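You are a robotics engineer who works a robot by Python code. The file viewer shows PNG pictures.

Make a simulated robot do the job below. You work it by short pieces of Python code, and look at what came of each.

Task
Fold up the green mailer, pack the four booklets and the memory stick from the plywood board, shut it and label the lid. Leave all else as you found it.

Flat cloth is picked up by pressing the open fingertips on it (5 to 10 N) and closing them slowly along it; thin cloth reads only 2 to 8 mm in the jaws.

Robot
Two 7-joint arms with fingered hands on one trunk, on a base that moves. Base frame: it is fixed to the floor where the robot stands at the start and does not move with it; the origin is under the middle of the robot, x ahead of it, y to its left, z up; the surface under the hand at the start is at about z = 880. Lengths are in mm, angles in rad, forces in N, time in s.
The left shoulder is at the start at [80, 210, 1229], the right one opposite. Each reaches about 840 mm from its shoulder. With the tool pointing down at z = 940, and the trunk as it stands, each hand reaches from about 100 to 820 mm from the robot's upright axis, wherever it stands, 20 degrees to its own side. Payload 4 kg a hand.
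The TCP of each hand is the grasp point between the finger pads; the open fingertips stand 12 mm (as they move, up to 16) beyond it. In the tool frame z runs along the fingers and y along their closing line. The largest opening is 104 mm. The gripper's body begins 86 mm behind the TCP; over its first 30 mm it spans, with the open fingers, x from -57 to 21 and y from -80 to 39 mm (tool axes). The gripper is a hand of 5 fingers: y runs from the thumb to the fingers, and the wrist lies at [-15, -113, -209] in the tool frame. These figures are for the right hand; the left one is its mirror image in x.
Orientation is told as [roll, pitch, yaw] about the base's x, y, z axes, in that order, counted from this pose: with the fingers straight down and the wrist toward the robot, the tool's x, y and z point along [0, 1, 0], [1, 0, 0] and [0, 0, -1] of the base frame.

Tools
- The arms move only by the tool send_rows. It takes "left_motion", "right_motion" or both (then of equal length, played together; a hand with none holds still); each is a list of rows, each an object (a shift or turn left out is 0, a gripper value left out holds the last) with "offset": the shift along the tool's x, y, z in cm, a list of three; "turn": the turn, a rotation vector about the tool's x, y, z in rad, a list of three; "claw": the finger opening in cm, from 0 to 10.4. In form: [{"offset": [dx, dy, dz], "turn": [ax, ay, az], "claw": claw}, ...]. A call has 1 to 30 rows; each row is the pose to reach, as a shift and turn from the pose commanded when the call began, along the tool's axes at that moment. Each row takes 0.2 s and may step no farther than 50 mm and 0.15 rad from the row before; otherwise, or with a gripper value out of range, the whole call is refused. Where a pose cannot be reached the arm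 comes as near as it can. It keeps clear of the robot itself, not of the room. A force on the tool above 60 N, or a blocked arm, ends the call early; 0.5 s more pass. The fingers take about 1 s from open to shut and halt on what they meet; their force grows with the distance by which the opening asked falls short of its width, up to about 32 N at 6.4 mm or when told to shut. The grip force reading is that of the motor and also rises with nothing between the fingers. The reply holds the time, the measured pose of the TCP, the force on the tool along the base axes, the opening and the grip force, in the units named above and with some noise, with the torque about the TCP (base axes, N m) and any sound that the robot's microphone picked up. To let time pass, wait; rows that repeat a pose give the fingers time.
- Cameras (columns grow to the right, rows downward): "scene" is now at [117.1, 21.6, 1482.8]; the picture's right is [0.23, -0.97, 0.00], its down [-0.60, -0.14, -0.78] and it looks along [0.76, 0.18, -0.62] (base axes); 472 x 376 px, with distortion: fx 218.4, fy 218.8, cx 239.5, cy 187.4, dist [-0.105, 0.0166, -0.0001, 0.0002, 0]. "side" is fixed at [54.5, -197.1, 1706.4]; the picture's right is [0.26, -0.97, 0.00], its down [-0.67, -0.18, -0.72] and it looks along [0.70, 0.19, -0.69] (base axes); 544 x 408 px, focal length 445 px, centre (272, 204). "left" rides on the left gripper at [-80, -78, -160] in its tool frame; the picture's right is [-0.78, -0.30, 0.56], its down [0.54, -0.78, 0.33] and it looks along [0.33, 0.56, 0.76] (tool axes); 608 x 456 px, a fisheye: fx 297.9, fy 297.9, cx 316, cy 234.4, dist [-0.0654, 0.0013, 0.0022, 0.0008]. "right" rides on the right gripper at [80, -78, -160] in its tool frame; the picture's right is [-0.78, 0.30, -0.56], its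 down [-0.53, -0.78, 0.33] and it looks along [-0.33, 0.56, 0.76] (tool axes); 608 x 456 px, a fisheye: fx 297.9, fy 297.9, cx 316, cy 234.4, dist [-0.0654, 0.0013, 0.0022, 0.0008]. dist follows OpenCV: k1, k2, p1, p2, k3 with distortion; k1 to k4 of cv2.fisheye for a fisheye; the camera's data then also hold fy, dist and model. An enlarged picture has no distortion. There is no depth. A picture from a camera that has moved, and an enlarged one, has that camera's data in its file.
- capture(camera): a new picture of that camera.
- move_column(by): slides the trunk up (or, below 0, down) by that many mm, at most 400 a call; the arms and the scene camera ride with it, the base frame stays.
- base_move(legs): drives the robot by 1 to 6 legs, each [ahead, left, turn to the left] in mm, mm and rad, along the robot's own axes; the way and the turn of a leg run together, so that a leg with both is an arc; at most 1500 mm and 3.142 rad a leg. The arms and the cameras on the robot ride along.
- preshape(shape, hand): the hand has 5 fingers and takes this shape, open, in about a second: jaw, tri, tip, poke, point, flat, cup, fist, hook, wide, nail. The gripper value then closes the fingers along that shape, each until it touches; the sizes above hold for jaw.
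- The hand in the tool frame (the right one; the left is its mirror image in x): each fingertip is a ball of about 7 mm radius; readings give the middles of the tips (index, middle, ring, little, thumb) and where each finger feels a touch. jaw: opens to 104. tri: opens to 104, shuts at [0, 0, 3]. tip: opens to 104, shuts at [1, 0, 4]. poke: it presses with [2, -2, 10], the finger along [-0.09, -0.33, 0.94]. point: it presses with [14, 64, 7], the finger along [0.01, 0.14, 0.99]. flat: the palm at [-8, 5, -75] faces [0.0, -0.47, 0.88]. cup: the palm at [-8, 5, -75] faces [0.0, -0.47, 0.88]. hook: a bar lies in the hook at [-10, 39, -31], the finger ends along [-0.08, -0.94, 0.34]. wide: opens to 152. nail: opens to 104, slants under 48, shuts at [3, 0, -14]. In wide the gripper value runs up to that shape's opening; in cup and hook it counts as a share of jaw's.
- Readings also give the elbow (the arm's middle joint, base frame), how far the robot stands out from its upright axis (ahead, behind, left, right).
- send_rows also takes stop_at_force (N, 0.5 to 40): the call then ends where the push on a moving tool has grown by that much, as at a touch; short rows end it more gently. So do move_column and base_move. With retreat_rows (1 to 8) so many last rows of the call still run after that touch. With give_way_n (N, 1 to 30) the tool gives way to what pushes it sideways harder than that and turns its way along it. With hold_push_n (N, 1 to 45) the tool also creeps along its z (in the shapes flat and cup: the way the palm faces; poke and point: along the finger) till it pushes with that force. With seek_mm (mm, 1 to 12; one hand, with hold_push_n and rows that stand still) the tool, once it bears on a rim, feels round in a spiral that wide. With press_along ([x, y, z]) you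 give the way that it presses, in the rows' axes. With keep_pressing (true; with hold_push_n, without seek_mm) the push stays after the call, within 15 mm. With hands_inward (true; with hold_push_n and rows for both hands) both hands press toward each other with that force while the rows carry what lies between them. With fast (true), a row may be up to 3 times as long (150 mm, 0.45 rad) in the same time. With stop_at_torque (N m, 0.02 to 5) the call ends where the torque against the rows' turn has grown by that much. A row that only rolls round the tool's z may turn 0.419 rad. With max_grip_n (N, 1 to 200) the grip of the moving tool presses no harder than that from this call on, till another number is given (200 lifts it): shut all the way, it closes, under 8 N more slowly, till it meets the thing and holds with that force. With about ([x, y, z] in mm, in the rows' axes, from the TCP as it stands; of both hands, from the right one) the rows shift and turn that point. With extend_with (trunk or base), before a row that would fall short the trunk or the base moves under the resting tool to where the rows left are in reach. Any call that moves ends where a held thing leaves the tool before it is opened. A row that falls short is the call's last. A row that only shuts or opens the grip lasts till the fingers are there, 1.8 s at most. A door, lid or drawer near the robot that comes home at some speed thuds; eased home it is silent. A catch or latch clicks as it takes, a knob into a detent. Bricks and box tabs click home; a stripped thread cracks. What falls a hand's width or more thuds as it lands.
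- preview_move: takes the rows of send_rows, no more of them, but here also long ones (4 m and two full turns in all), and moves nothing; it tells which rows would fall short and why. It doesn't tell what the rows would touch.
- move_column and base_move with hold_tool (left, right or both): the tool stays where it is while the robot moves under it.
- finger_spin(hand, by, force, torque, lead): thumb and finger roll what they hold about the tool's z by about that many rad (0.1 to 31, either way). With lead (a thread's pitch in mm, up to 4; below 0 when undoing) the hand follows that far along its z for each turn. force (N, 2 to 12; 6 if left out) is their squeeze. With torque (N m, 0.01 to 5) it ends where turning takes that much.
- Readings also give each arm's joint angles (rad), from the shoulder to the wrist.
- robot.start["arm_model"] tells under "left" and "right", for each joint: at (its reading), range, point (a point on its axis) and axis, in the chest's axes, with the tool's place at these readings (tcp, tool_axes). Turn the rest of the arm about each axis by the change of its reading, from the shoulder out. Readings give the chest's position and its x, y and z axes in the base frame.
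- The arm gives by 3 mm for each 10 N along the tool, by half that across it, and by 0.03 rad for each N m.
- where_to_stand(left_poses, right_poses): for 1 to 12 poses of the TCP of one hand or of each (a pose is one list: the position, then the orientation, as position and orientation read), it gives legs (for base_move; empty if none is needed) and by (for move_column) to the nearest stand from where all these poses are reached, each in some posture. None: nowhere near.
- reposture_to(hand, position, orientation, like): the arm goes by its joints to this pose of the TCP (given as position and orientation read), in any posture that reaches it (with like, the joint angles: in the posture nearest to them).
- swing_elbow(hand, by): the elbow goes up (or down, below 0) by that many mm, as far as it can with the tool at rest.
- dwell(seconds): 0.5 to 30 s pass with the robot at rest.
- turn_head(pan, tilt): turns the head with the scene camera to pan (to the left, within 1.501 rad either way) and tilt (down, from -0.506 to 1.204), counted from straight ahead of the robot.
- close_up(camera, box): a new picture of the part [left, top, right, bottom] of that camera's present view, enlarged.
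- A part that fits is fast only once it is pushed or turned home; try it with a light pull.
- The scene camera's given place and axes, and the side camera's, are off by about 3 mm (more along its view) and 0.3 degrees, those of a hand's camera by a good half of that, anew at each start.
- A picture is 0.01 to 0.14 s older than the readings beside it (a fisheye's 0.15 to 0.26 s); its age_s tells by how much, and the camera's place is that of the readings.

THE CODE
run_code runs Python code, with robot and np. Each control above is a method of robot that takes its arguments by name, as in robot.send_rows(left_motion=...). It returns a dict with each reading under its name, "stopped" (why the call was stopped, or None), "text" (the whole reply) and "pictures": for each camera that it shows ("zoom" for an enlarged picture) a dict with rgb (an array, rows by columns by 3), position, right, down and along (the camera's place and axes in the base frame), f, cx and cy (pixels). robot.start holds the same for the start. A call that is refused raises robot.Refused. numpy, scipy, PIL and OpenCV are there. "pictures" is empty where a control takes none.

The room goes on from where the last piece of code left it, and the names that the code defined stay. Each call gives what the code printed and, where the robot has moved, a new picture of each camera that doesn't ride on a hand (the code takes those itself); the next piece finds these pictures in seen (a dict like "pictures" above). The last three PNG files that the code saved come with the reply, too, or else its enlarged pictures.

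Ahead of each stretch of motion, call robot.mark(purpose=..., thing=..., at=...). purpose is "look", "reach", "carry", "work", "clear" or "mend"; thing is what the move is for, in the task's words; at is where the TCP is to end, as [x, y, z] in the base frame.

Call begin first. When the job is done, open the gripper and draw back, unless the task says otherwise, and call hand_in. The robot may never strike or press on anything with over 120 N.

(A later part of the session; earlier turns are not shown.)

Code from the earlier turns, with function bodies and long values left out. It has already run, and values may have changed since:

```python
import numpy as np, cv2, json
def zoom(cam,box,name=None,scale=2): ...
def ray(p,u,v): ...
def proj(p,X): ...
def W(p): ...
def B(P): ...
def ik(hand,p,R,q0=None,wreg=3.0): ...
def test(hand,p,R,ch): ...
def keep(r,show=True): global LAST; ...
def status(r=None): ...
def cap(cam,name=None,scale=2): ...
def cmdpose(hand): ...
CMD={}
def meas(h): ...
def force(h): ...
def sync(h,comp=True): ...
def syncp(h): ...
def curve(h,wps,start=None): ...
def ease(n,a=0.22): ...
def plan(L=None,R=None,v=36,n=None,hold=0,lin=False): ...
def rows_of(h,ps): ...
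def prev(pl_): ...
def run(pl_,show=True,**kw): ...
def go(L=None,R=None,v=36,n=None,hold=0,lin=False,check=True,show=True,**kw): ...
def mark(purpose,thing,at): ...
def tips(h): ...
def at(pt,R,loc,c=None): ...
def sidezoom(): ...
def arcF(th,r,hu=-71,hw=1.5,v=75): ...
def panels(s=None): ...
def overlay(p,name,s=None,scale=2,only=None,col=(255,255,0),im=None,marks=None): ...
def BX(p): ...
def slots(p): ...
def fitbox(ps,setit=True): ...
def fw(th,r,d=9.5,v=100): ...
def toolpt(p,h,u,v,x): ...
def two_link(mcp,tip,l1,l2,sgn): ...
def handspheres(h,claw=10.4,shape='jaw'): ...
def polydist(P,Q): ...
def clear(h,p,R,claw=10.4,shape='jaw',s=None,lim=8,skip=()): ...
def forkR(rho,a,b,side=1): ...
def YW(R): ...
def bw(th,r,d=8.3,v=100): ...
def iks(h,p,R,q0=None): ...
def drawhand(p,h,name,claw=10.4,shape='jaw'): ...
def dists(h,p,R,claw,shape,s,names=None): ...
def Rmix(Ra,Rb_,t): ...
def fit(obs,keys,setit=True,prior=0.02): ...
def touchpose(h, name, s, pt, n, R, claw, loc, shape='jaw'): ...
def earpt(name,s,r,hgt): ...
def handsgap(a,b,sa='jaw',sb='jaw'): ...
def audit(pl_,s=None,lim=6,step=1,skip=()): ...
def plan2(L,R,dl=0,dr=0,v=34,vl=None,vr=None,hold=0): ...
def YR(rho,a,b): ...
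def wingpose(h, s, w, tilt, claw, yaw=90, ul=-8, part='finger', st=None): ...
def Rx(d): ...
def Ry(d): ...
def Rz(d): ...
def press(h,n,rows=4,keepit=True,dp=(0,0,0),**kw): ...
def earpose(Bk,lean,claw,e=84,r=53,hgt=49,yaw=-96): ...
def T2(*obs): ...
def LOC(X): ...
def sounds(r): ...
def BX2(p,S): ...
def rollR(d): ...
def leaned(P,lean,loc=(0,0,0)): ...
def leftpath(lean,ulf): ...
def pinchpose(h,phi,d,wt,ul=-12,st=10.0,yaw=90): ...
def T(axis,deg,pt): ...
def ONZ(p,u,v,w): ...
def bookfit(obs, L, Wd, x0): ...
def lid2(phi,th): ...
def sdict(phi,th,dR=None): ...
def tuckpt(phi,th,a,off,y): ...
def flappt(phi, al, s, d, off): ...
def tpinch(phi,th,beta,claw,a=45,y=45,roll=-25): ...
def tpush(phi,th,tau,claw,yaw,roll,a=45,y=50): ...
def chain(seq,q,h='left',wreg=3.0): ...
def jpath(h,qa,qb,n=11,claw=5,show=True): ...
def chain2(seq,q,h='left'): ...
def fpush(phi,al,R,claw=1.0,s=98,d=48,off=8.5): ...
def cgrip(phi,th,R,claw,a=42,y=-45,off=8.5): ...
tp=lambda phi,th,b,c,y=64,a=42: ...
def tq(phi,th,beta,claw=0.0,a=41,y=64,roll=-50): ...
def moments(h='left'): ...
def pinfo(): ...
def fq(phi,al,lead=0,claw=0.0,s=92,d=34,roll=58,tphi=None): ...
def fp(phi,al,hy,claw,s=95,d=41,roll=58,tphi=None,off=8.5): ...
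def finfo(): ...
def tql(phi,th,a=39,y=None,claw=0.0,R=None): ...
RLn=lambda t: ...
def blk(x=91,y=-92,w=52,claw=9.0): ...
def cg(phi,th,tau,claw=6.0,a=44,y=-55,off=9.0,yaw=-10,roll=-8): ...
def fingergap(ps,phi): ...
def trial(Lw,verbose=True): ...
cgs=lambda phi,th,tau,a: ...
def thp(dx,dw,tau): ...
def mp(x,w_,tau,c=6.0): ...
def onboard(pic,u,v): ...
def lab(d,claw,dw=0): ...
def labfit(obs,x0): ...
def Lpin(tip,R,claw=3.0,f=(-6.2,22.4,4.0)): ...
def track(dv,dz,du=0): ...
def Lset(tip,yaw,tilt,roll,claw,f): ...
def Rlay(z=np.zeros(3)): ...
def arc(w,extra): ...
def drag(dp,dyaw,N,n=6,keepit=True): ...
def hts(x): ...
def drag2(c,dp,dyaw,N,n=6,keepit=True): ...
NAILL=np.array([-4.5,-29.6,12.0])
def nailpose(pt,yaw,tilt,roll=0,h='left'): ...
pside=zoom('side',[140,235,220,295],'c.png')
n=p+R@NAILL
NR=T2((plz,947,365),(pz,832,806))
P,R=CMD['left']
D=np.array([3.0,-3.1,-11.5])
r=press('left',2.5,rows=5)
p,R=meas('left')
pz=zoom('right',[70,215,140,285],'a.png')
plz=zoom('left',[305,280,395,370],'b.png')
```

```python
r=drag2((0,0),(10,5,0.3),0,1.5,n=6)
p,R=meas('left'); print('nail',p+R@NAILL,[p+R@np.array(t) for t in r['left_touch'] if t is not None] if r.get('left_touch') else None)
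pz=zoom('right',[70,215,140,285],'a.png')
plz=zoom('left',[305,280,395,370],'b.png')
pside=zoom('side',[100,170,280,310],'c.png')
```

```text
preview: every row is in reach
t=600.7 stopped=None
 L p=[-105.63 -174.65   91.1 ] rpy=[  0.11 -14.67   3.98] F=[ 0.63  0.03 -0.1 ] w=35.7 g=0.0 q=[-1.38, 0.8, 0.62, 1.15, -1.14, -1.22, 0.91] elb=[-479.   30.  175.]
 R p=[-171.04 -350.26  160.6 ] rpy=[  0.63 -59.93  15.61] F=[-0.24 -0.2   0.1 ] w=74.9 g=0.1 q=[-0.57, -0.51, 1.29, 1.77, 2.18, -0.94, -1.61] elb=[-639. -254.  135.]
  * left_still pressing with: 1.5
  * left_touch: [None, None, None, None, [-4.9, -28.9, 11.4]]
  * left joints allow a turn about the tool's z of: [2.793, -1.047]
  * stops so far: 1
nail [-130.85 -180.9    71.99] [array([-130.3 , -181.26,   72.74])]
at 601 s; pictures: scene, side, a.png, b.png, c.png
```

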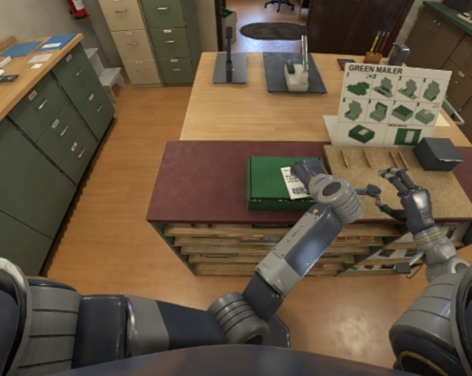

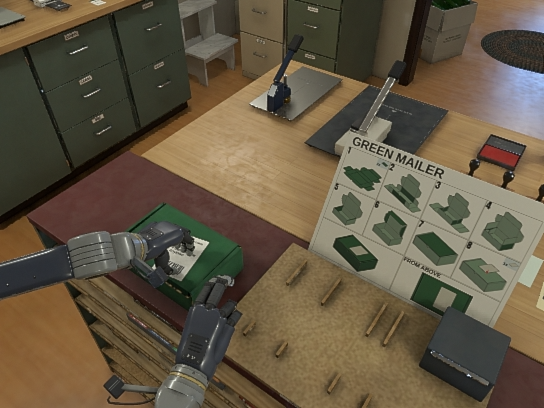

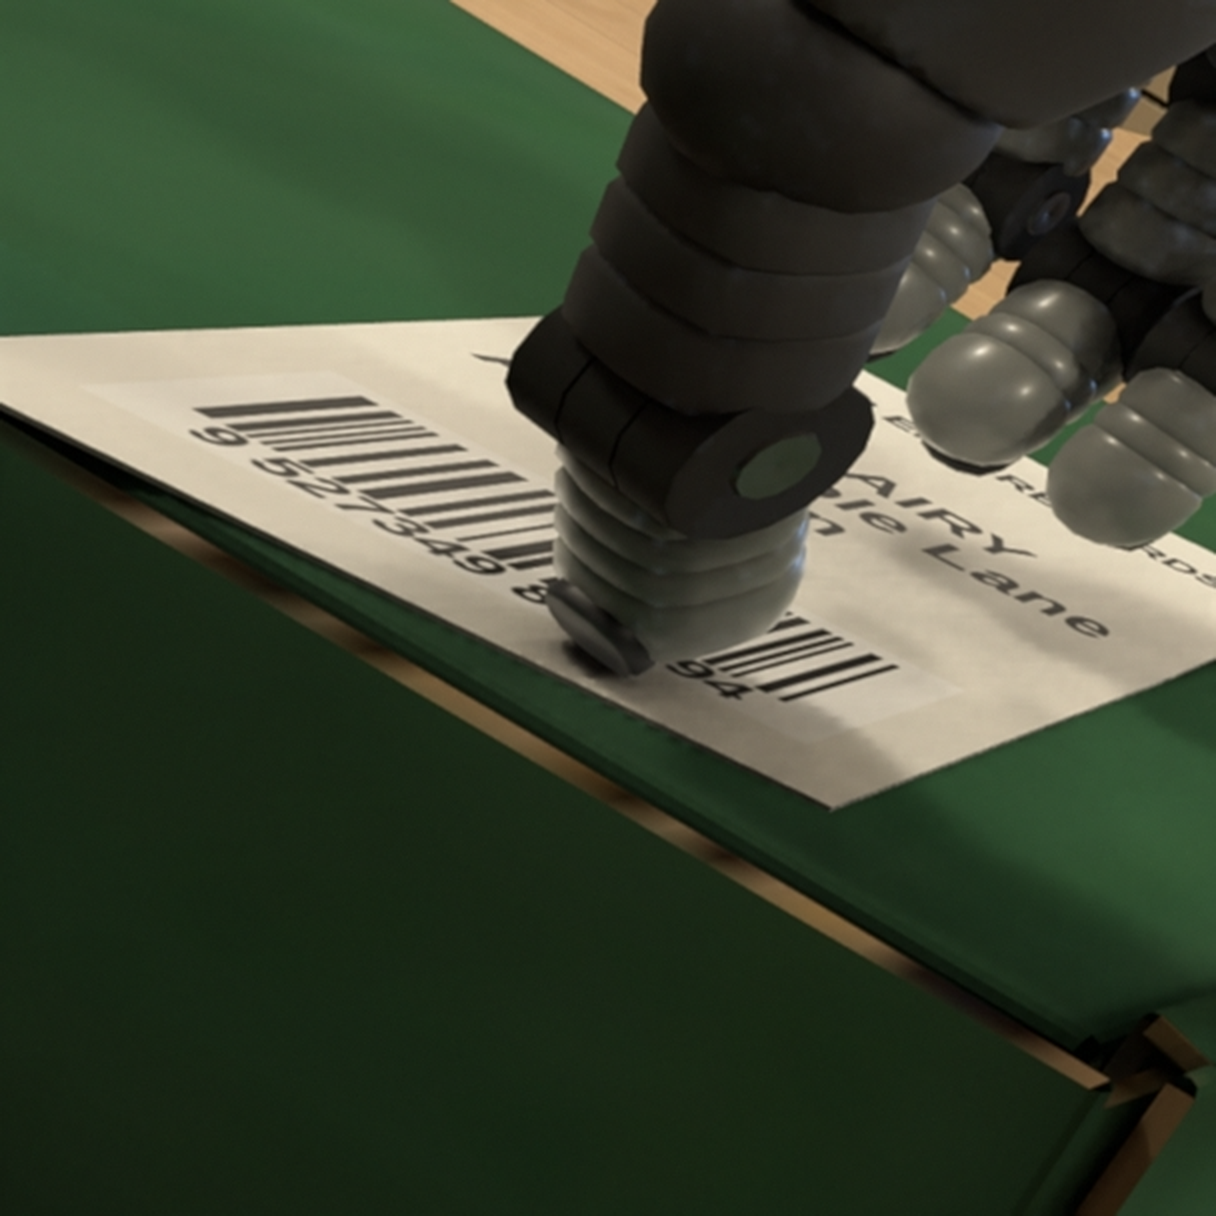

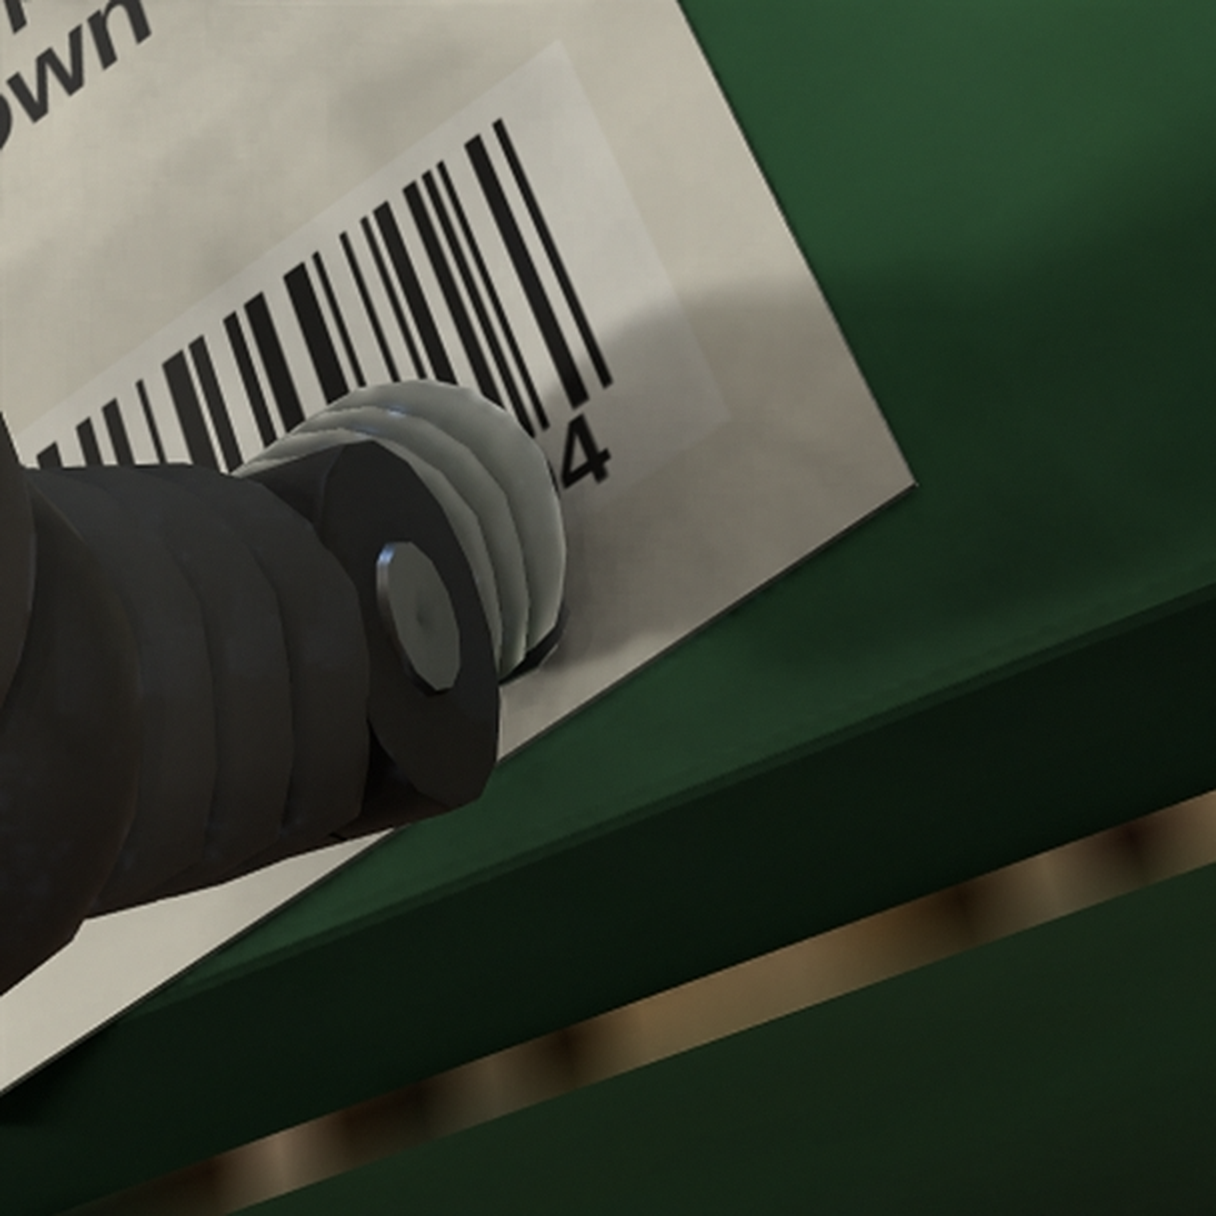

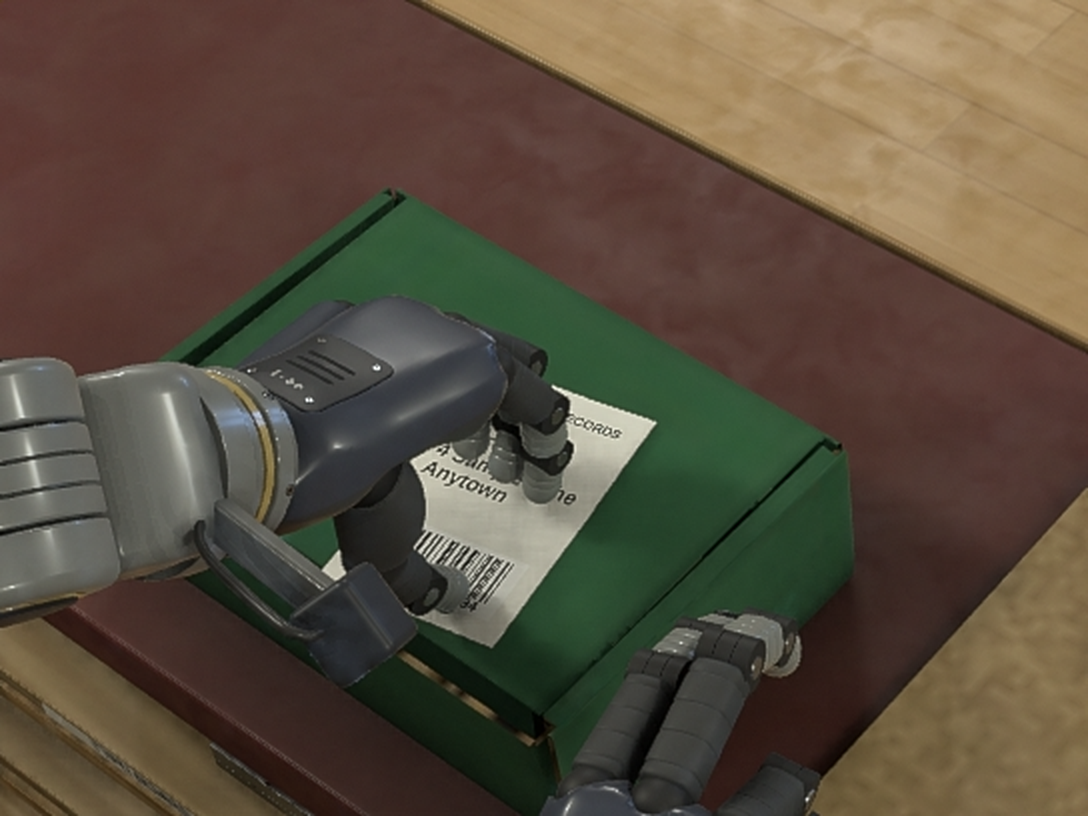

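```python
syncp('left'); P,R=CMD['left']; p,Rm=meas('left'); n=p+Rm@NAILL; print(P,p,n)
D=np.array([-142.0,-185.5,70.0])-n
D[2]=(70.0-72.0)+(p[2]-1.15-P[2])   # command 1 mm under the lid's face
print(D)
mark('mend','label',P+D)
ps=[(P+[-2,-1,2],R,3.6),(P+[D[0]*.8,D[1]*.8,2.5],R,3.6),(P+[D[0],D[1],1],R,3.6),(P+D,R,3.6),(P+D,R,3.6),(P+D,R,3.6)]
r=run({'left':ps})
p,Rm=meas('left'); print('nail',p+Rm@NAILL)
pz=zoom('right',[70,215,140,285],'a.png')
```

```text
[-105.43 -173.48   90.43] [-105.63 -174.65   91.1 ] [-130.85 -180.9    71.99]
[-11.15  -4.6   -2.48]
t=601.9 stopped=None
 L p=[-117.07 -180.01   89.1 ] rpy=[  0.   -14.73   3.81] F=[-0.71 -0.38  3.3 ] w=36.4 g=0.0 q=[-1.41, 0.79, 0.61, 1.15, -1.14, -1.24, 0.93] elb=[-485.   32.  174.]
 R p=[-171.52 -350.12  160.8 ] rpy=[  0.63 -60.1   15.61] F=[ 0.25  0.74 -0.4 ] w=74.9 g=0.1 q=[-0.57, -0.51, 1.29, 1.77, 2.18, -0.94, -1.61] elb=[-639. -254.  135.]
  * left_mean force: [-0.83, 0.59, 2.49]
  * left_touch: [None, None, None, None, [-3.2, -29.1, 12.0]]
  * right_mean force: [-0.06, 0.21, 0.09]
  * left joints allow a turn about the tool's z of: [2.793, -1.047]
  * stops so far: 1
nail [-142.29 -186.2    69.97]
at 602 s; pictures: scene, side, a.png
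```

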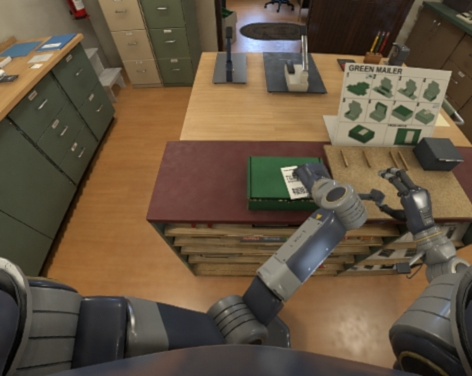

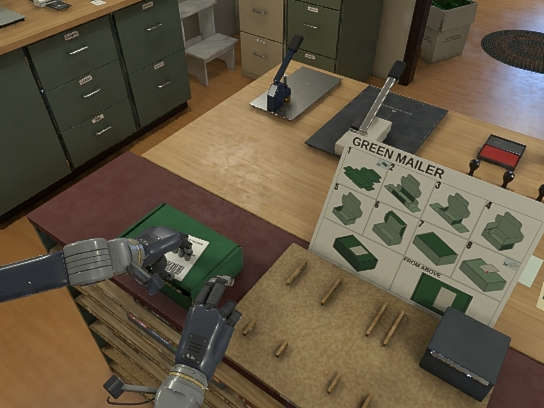

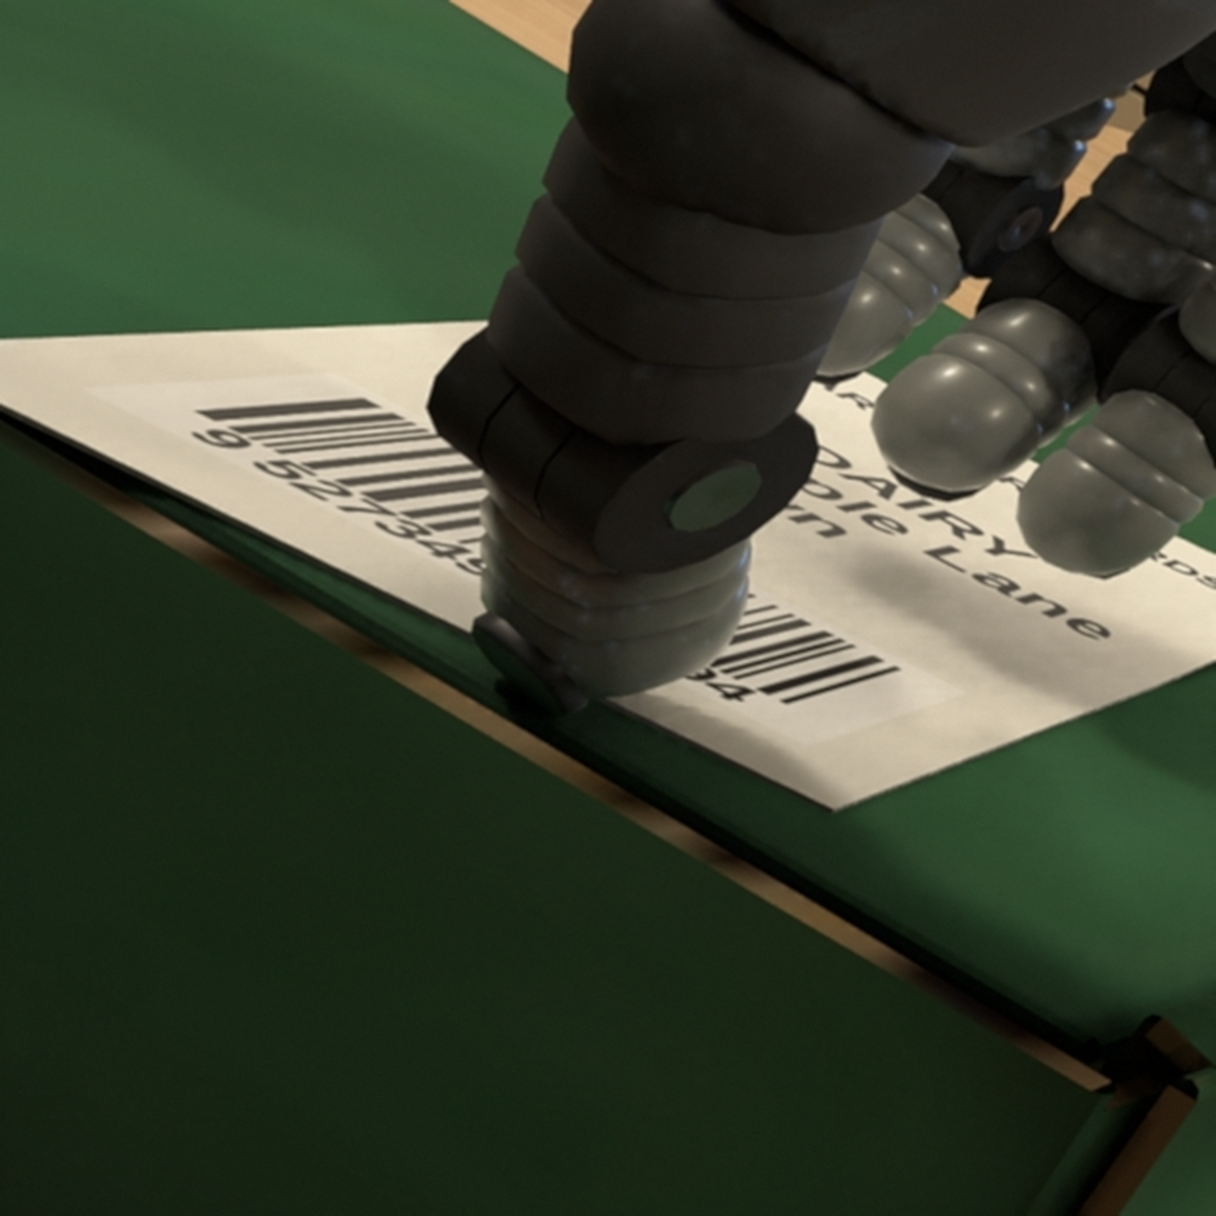

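```python
P,R=CMD['left']
ps=[(P+np.array([9.5,2,0.1])*s,R,3.6) for s in (0.15,0.3,0.45,0.6,0.75,0.9,1,1,1)]
mark('mend','label',ps[-1][0])
r=run({'left':ps})
p,Rm=meas('left'); print('nail',p+Rm@NAILL)
pz=zoom('right',[70,215,140,285],'a.png')
plz=zoom('left',[305,280,395,370],'b.png')
pside=zoom('side',[100,170,280,310],'c.png')
```

```text
t=604.2 stopped=None
 L p=[-108.4  -177.75   89.9 ] rpy=[  0.   -14.67   3.98] F=[-1.3   0.04  3.3 ] w=35.3 g=0.0 q=[-1.38, 0.8, 0.61, 1.13, -1.14, -1.22, 0.92] elb=[-477.   30.  179.]
 R p=[-171.07 -350.17  160.7 ] rpy=[  0.69 -60.05  15.56] F=[ 0.59 -0.42  1.1 ] w=74.9 g=0.2 q=[-0.57, -0.51, 1.29, 1.77, 2.18, -0.94, -1.61] elb=[-639. -254.  135.]
  * left_mean force: [-2.65, 0.86, 4.65]
  * left_touch: [None, None, None, None, [-3.4, -25.9, 11.8]]
  * right_mean force: [-0.06, 0.31, -0.05]
  * left joints allow a turn about the tool's z of: [2.793, -1.047]
  * stops so far: 1
nail [-133.62 -184.02   70.8 ]
at 604 s; pictures: scene, side, a.png, b.png, c.png
```

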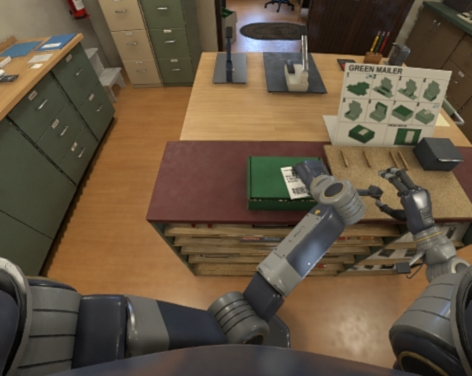

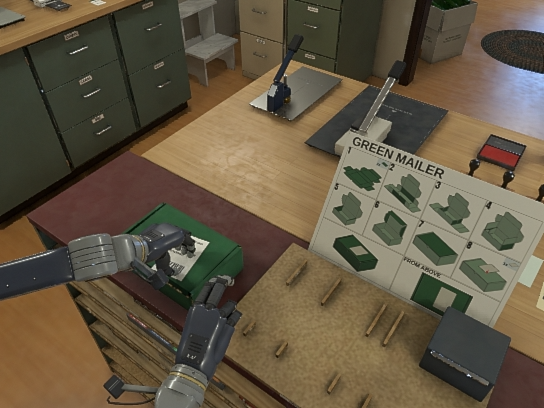

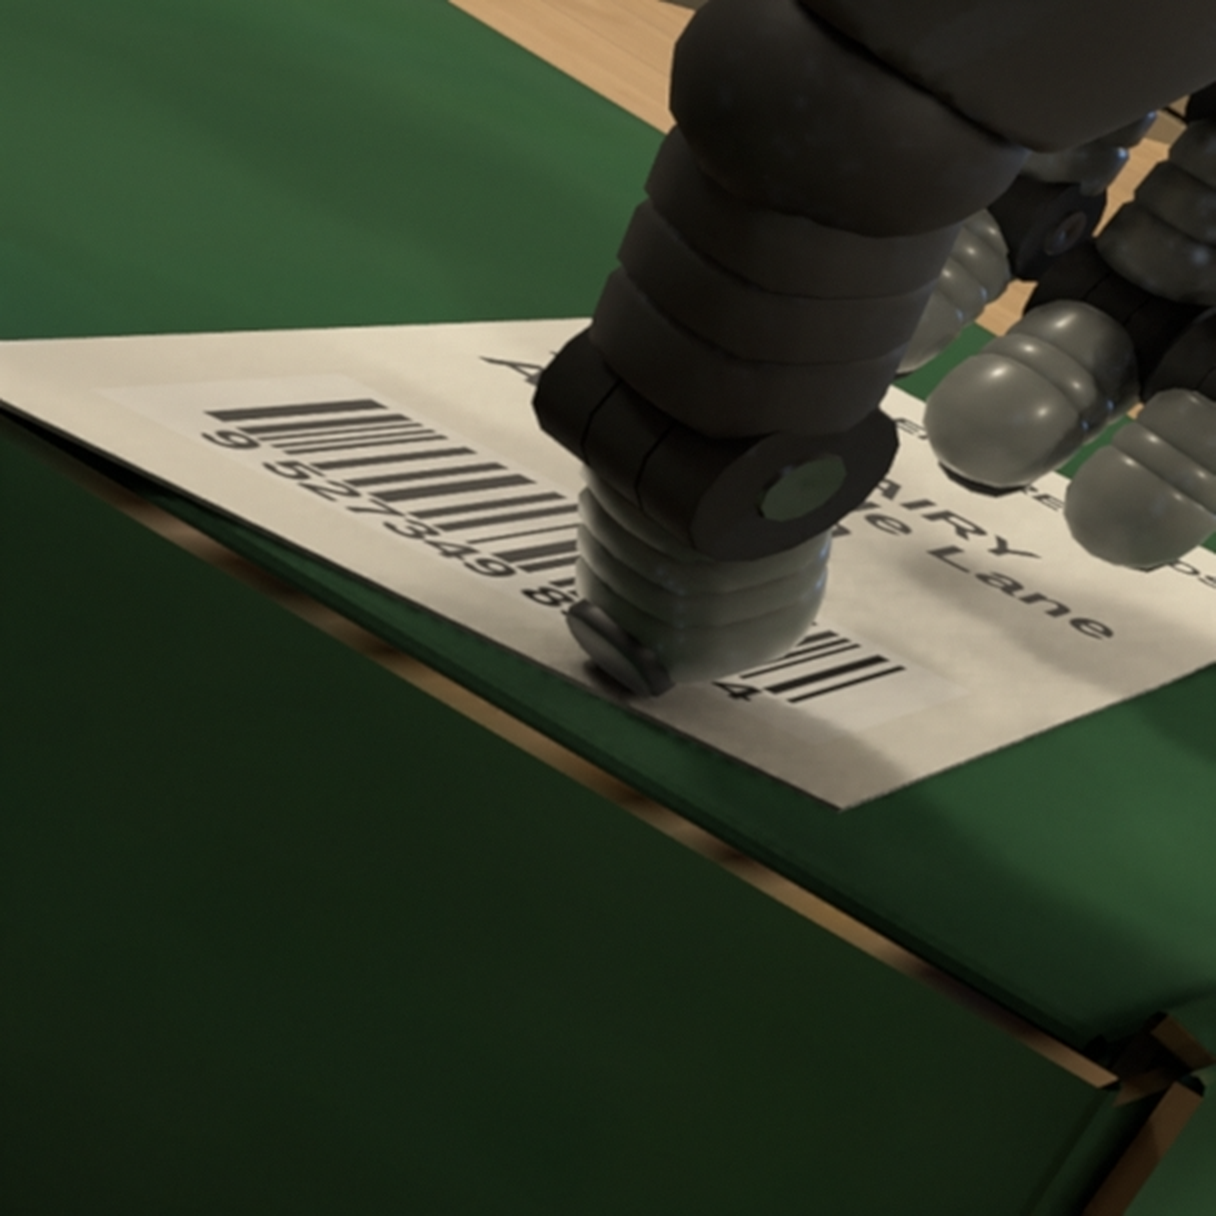

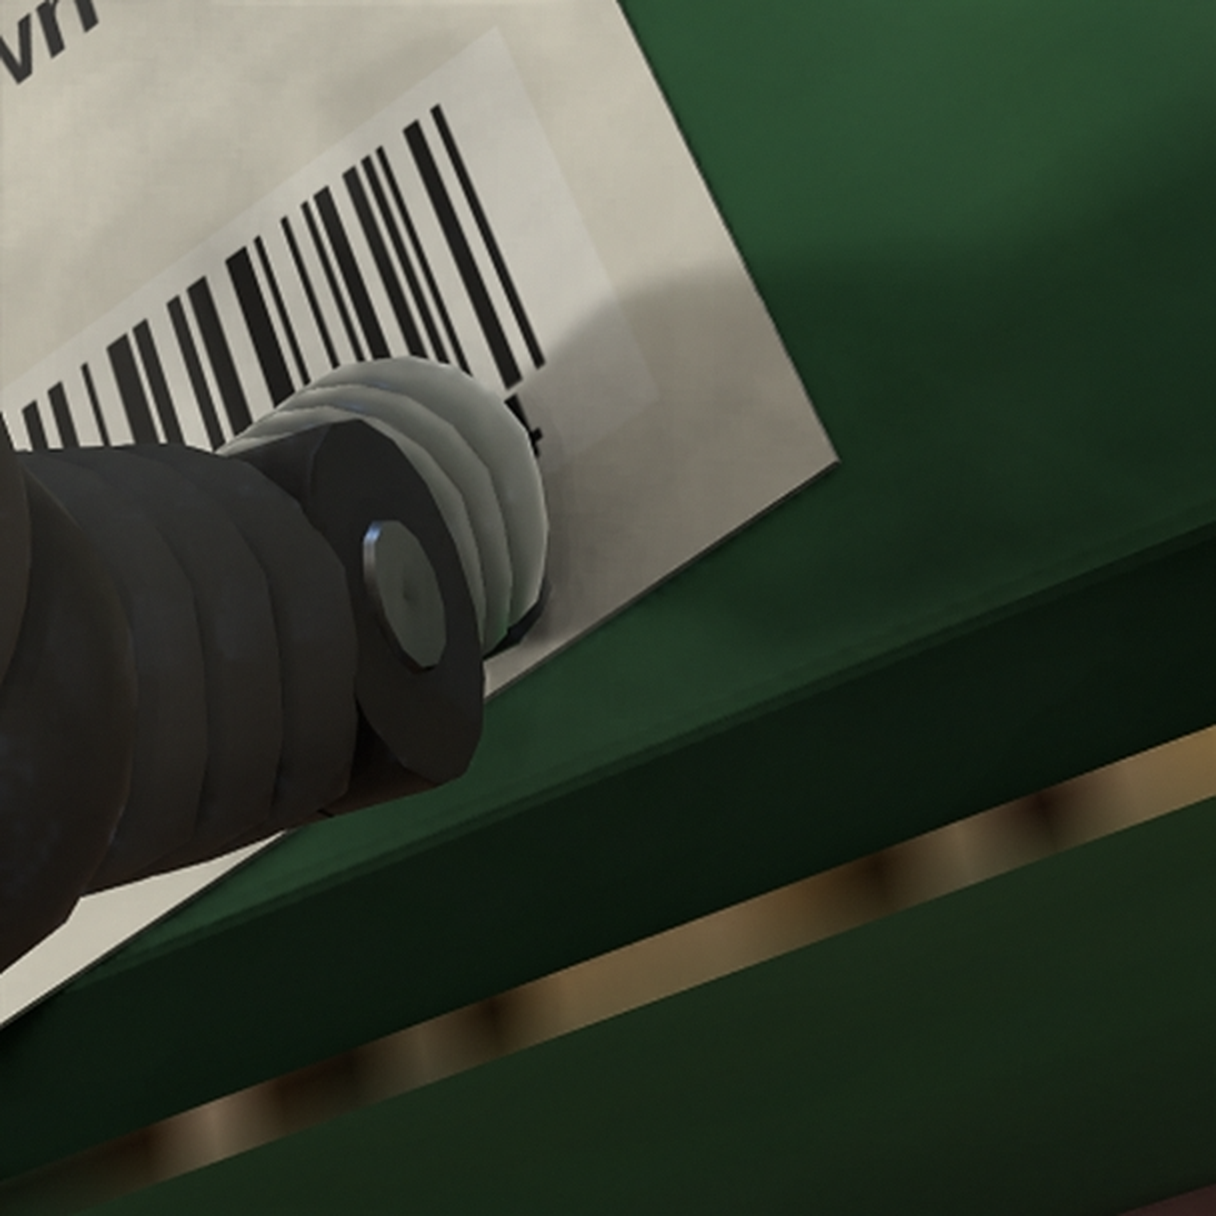

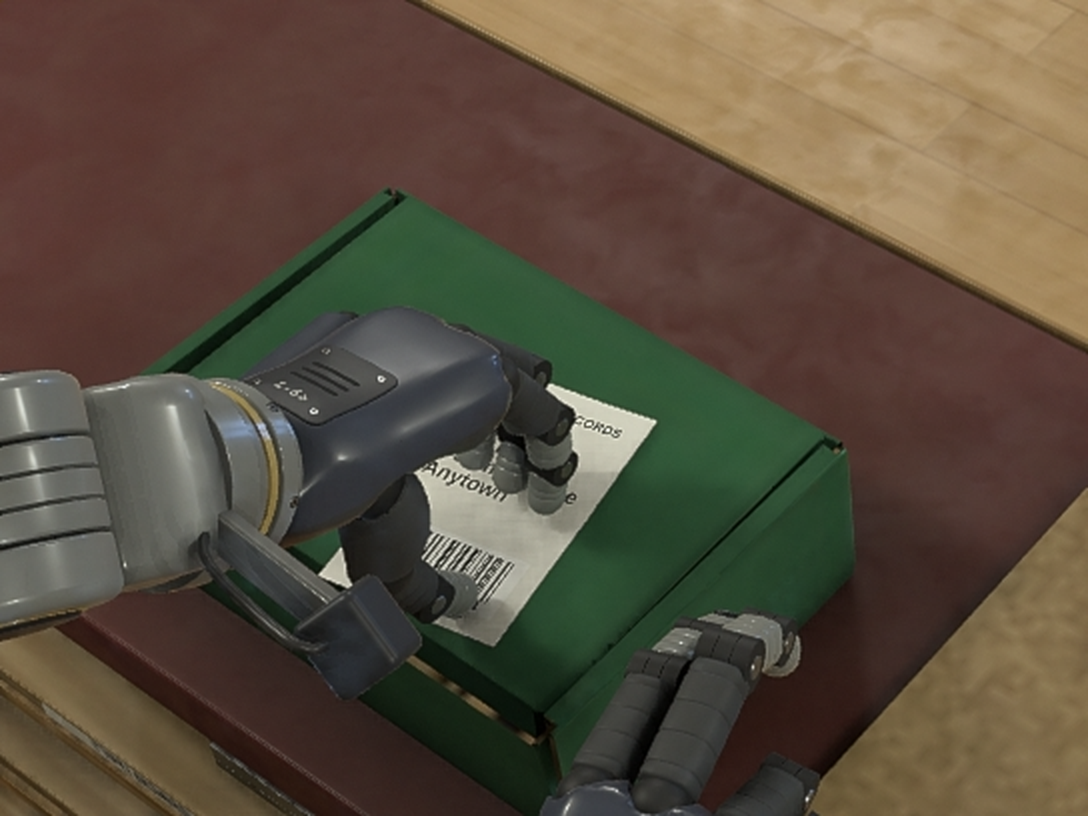

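```python
P,R=CMD['left']; p,Rm=meas('left'); n=p+Rm@NAILL
D=np.array([-166,-130,84.0])-n; D[2]+=1
ps=[(P+D*[.08,.03,.4],R,3.6),(P+D*[.35,.25,.85],R,3.6),(P+D*[.7,.6,1],R,3.6),(P+D*[.93,.9,1],R,3.6),(P+D,R,3.6)]
mark('mend','label',P+D)
if prev({'left':ps}):
    r=run({'left':ps})
    p,Rm=meas('left'); print('nail',p+Rm@NAILL,'thumb',p+Rm@np.array(r['left_fingertips'][4]))
    pz=zoom('right',[25,185,105,265],'a.png')
    plz=zoom('left',[300,280,400,380],'b.png')
    pscene=zoom('scene',[255,165,325,221],'c.png')
```

```text
preview: every row is in reach
t=605.5 stopped=None
 L p=[-139.79 -125.    101.6 ] rpy=[  0.   -14.84   3.75] F=[-0.28 -0.11 -0.6 ] w=35.4 g=0.1 q=[-1.48, 0.63, 0.64, 1.46, -1.04, -1.32, 0.8] elb=[-503.   66.  143.]
 R p=[-171.62 -350.7   160.6 ] rpy=[  0.69 -60.05  15.56] F=[ 0.05 -0.41  0.3 ] w=74.9 g=0.0 q=[-0.57, -0.51, 1.29, 1.77, 2.18, -0.94, -1.61] elb=[-639. -254.  135.]
  * left joints allow a turn about the tool's z of: [4.014, -2.094]
  * stops so far: 1
nail [-164.98 -131.16   82.42] thumb [-164.31 -126.11   92.31]
at 605 s; pictures: scene, side, a.png, b.png, c.png
```

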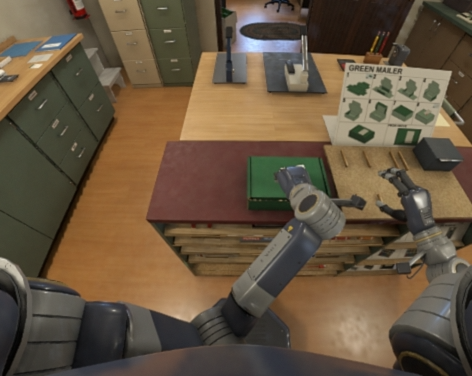

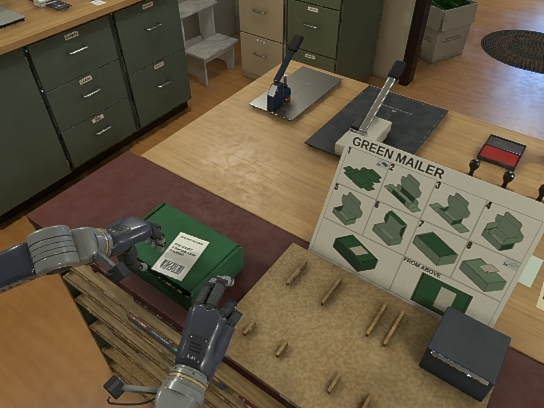

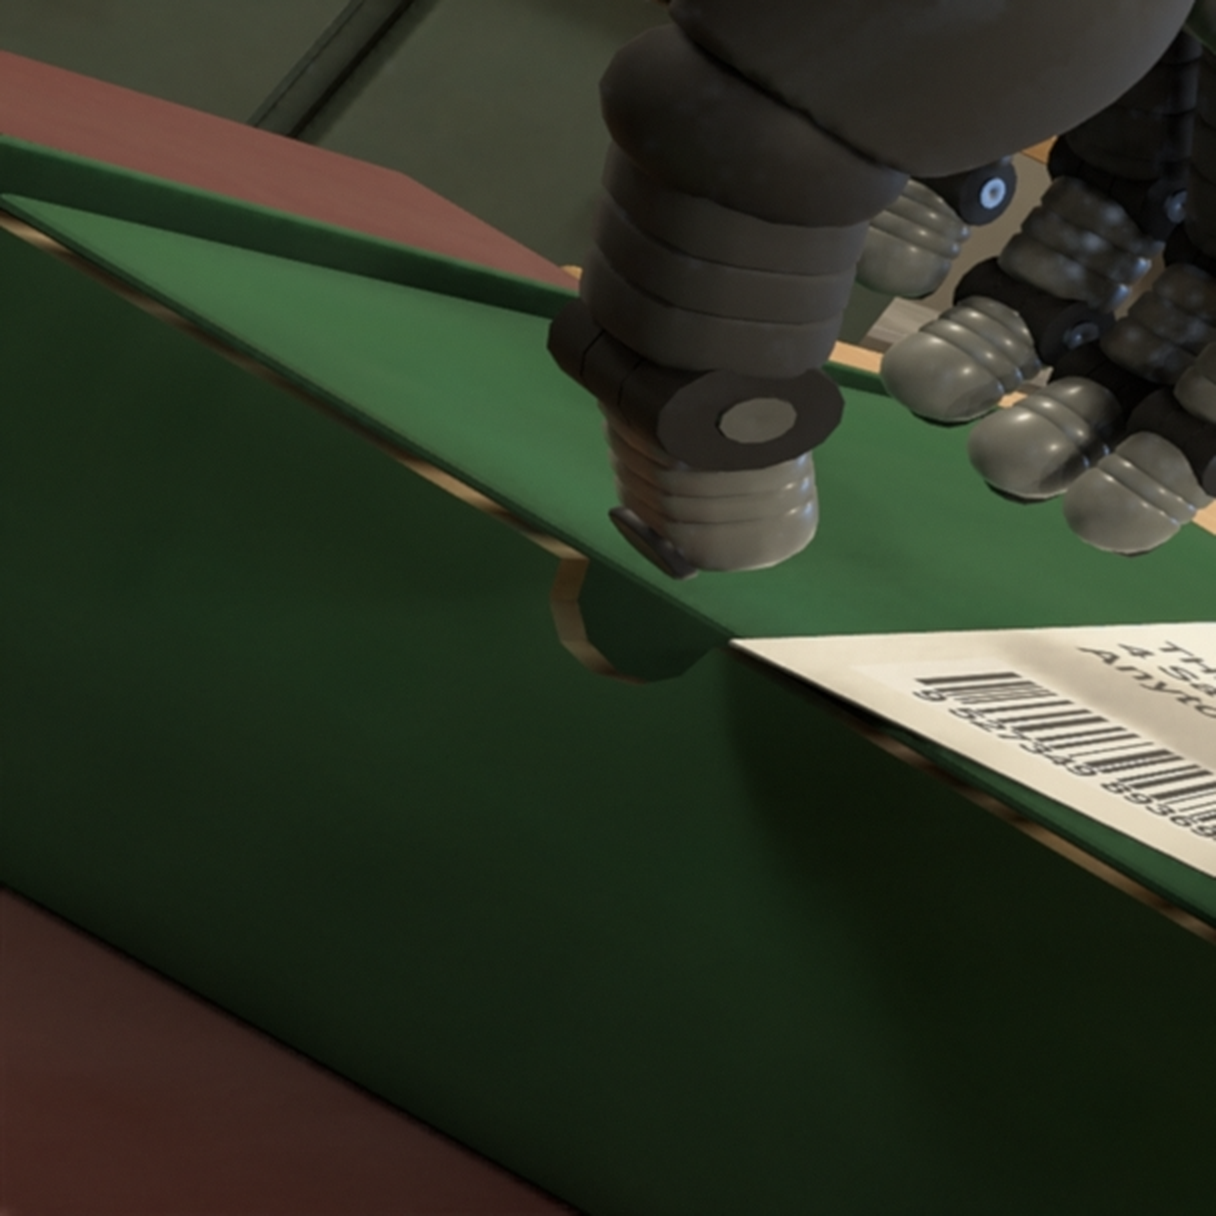

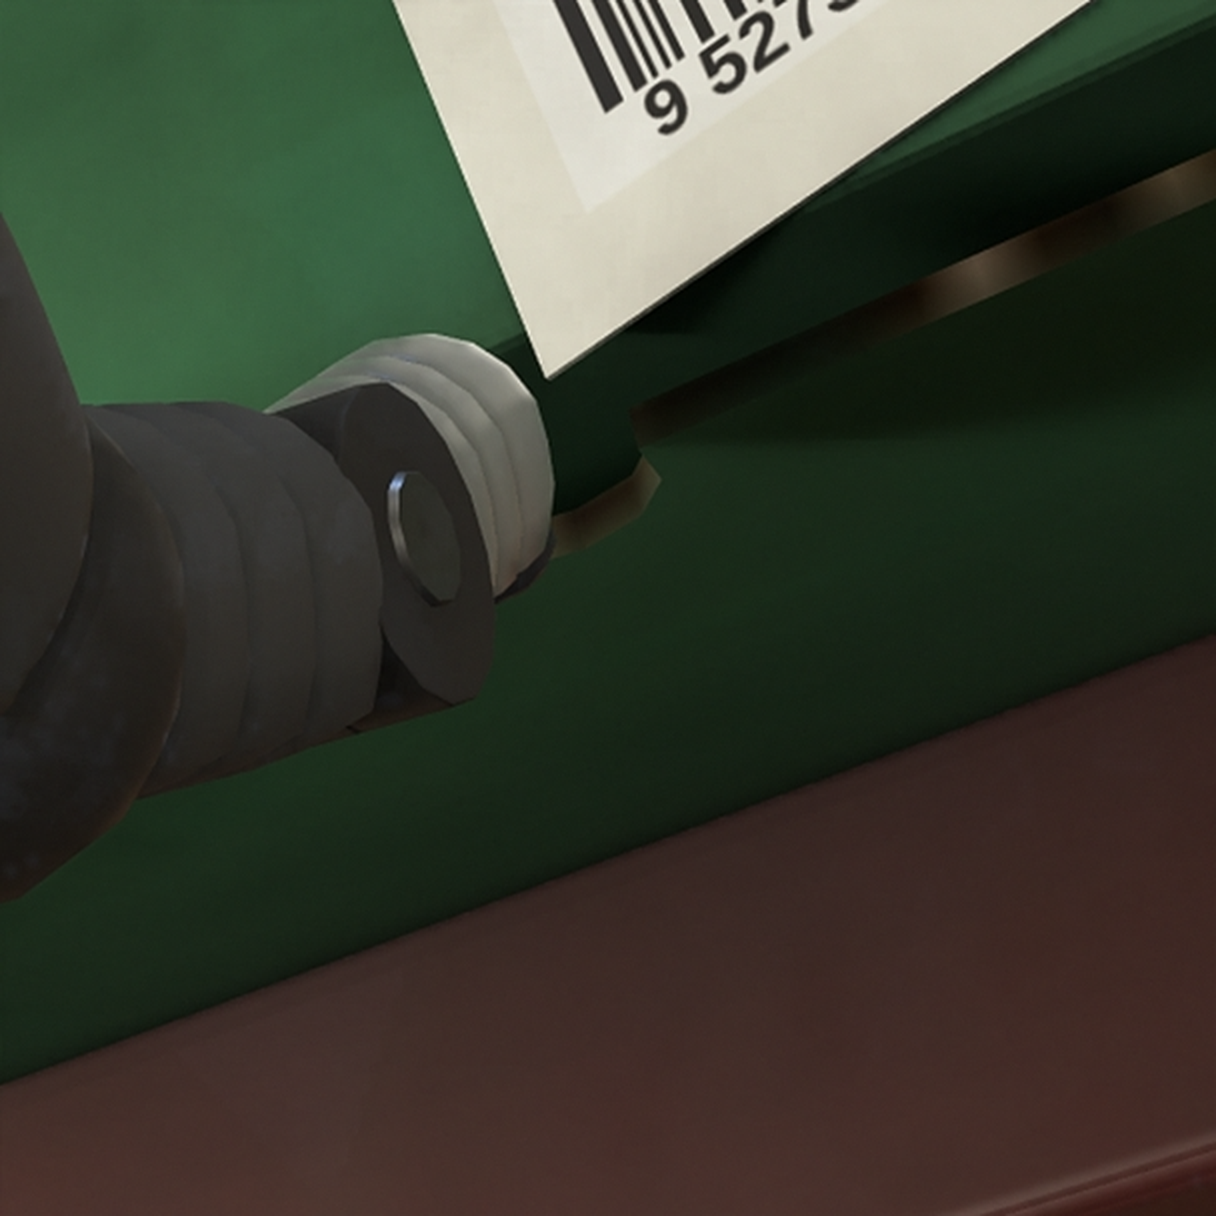

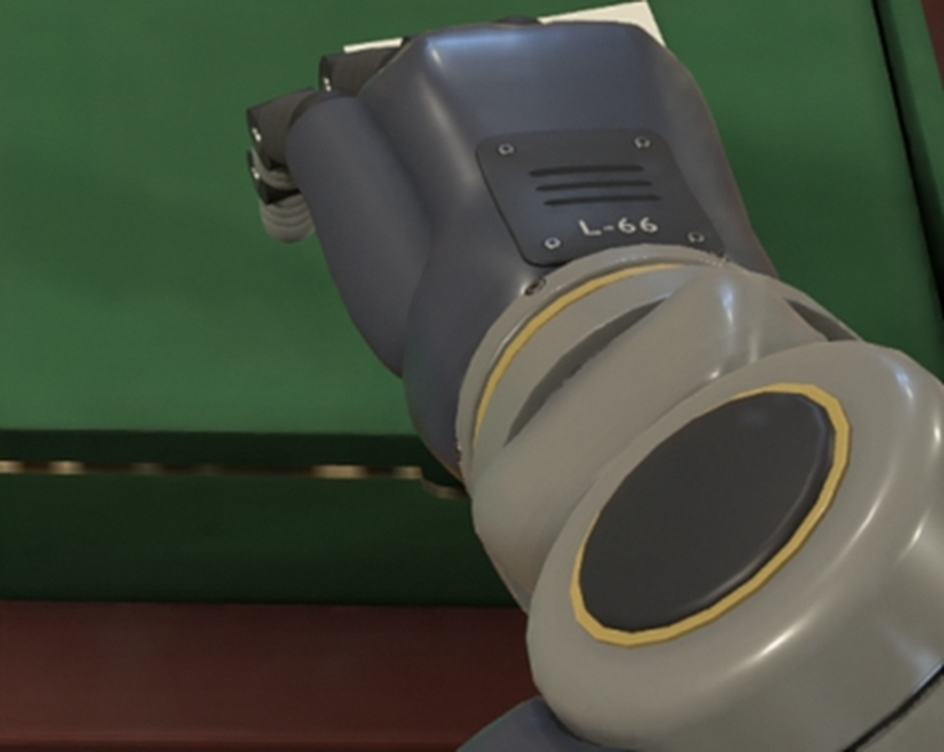

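```python
print('corner',T2((plz,547,378),(pz,730,640)))
def onu(p,u,v,uu):
    o,d=ray(p,u/2-.25,v/2-.25); o2=B(o); d2=B(o+d)-o2; return o2+d2*(uu-o2[0])/d2[0]
for w in (73,74): print(w,'notch right top inner/outer',ONZ(plz,629,413,w),ONZ(plz,641,447,w),' wall',ONZ(plz,1216,150,w),ONZ(plz,1216,205,w))
for uu in (-158.5,-160):
    print(uu,[onu(pz,a,b,uu).round(1) for a,b in ((560,556),(549,598),(556,640),(590,671),(640,683),(680,678),(712,651))])
print('joint disc',T2((plz,424,537),(pz,757,420)))
print('lid edge',ONZ(plz,520,335,71),ONZ(plz,1216,5,71))
```

```text
corner (array([-147.34, -124.24,   70.3 ]), [2.5, 2.5])
73 notch right top inner/outer [-155.66 -129.37   73.  ] [-158.24 -129.71   73.  ]  wall [-155.78 -171.69   73.  ] [-159.09 -170.49   73.  ]
74 notch right top inner/outer [-156.25 -129.87   74.  ] [-158.82 -130.21   74.  ]  wall [-156.37 -171.93   74.  ] [-159.66 -170.74   74.  ]
-158.5 [array([-158.5, -114.7,   74.8]), array([-158.5, -116.9,   69.6]), array([-158.5, -120.8,   65.6]), array([-158.5, -126.4,   64.4]), array([-158.5, -132.2,   66.2]), array([-158.5, -135.7,   69.3]), array([-158.5, -136.8,   74.2])]
-160 [array([-160. , -116.3,   75.5]), array([-160. , -118.4,   70.4]), array([-160. , -122.2,   66.4]), array([-160. , -127.8,   65.2]), array([-160. , -133.6,   67. ]), array([-160. , -137.1,   70. ]), array([-160. , -138.1,   74.9])]
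joint disc (array([-175.52, -135.52,  107.42]), [3.1, 3.1])
lid edge [-145.57 -121.33   71.  ] [-145.44 -174.54   71.  ]
at 605 s; pictures: none, as the robot has not moved
```

```python
pz=zoom('right',[25,185,105,265],'a.png')
plz=zoom('left',[300,280,400,380],'b.png')
print(B(plz['position']),B(pz['position']))
p,Rm=meas('left'); print(p+Rm@np.array([-80,-78,-160]), CMD['left'][0])
```

```text
[-251.6  -210.98  236.  ] [-364.6  -323.45  174.5 ]
[-250.68 -212.45  236.29] [-139.46 -122.06  102.25]
at 605 s; pictures: a.png, b.png
```

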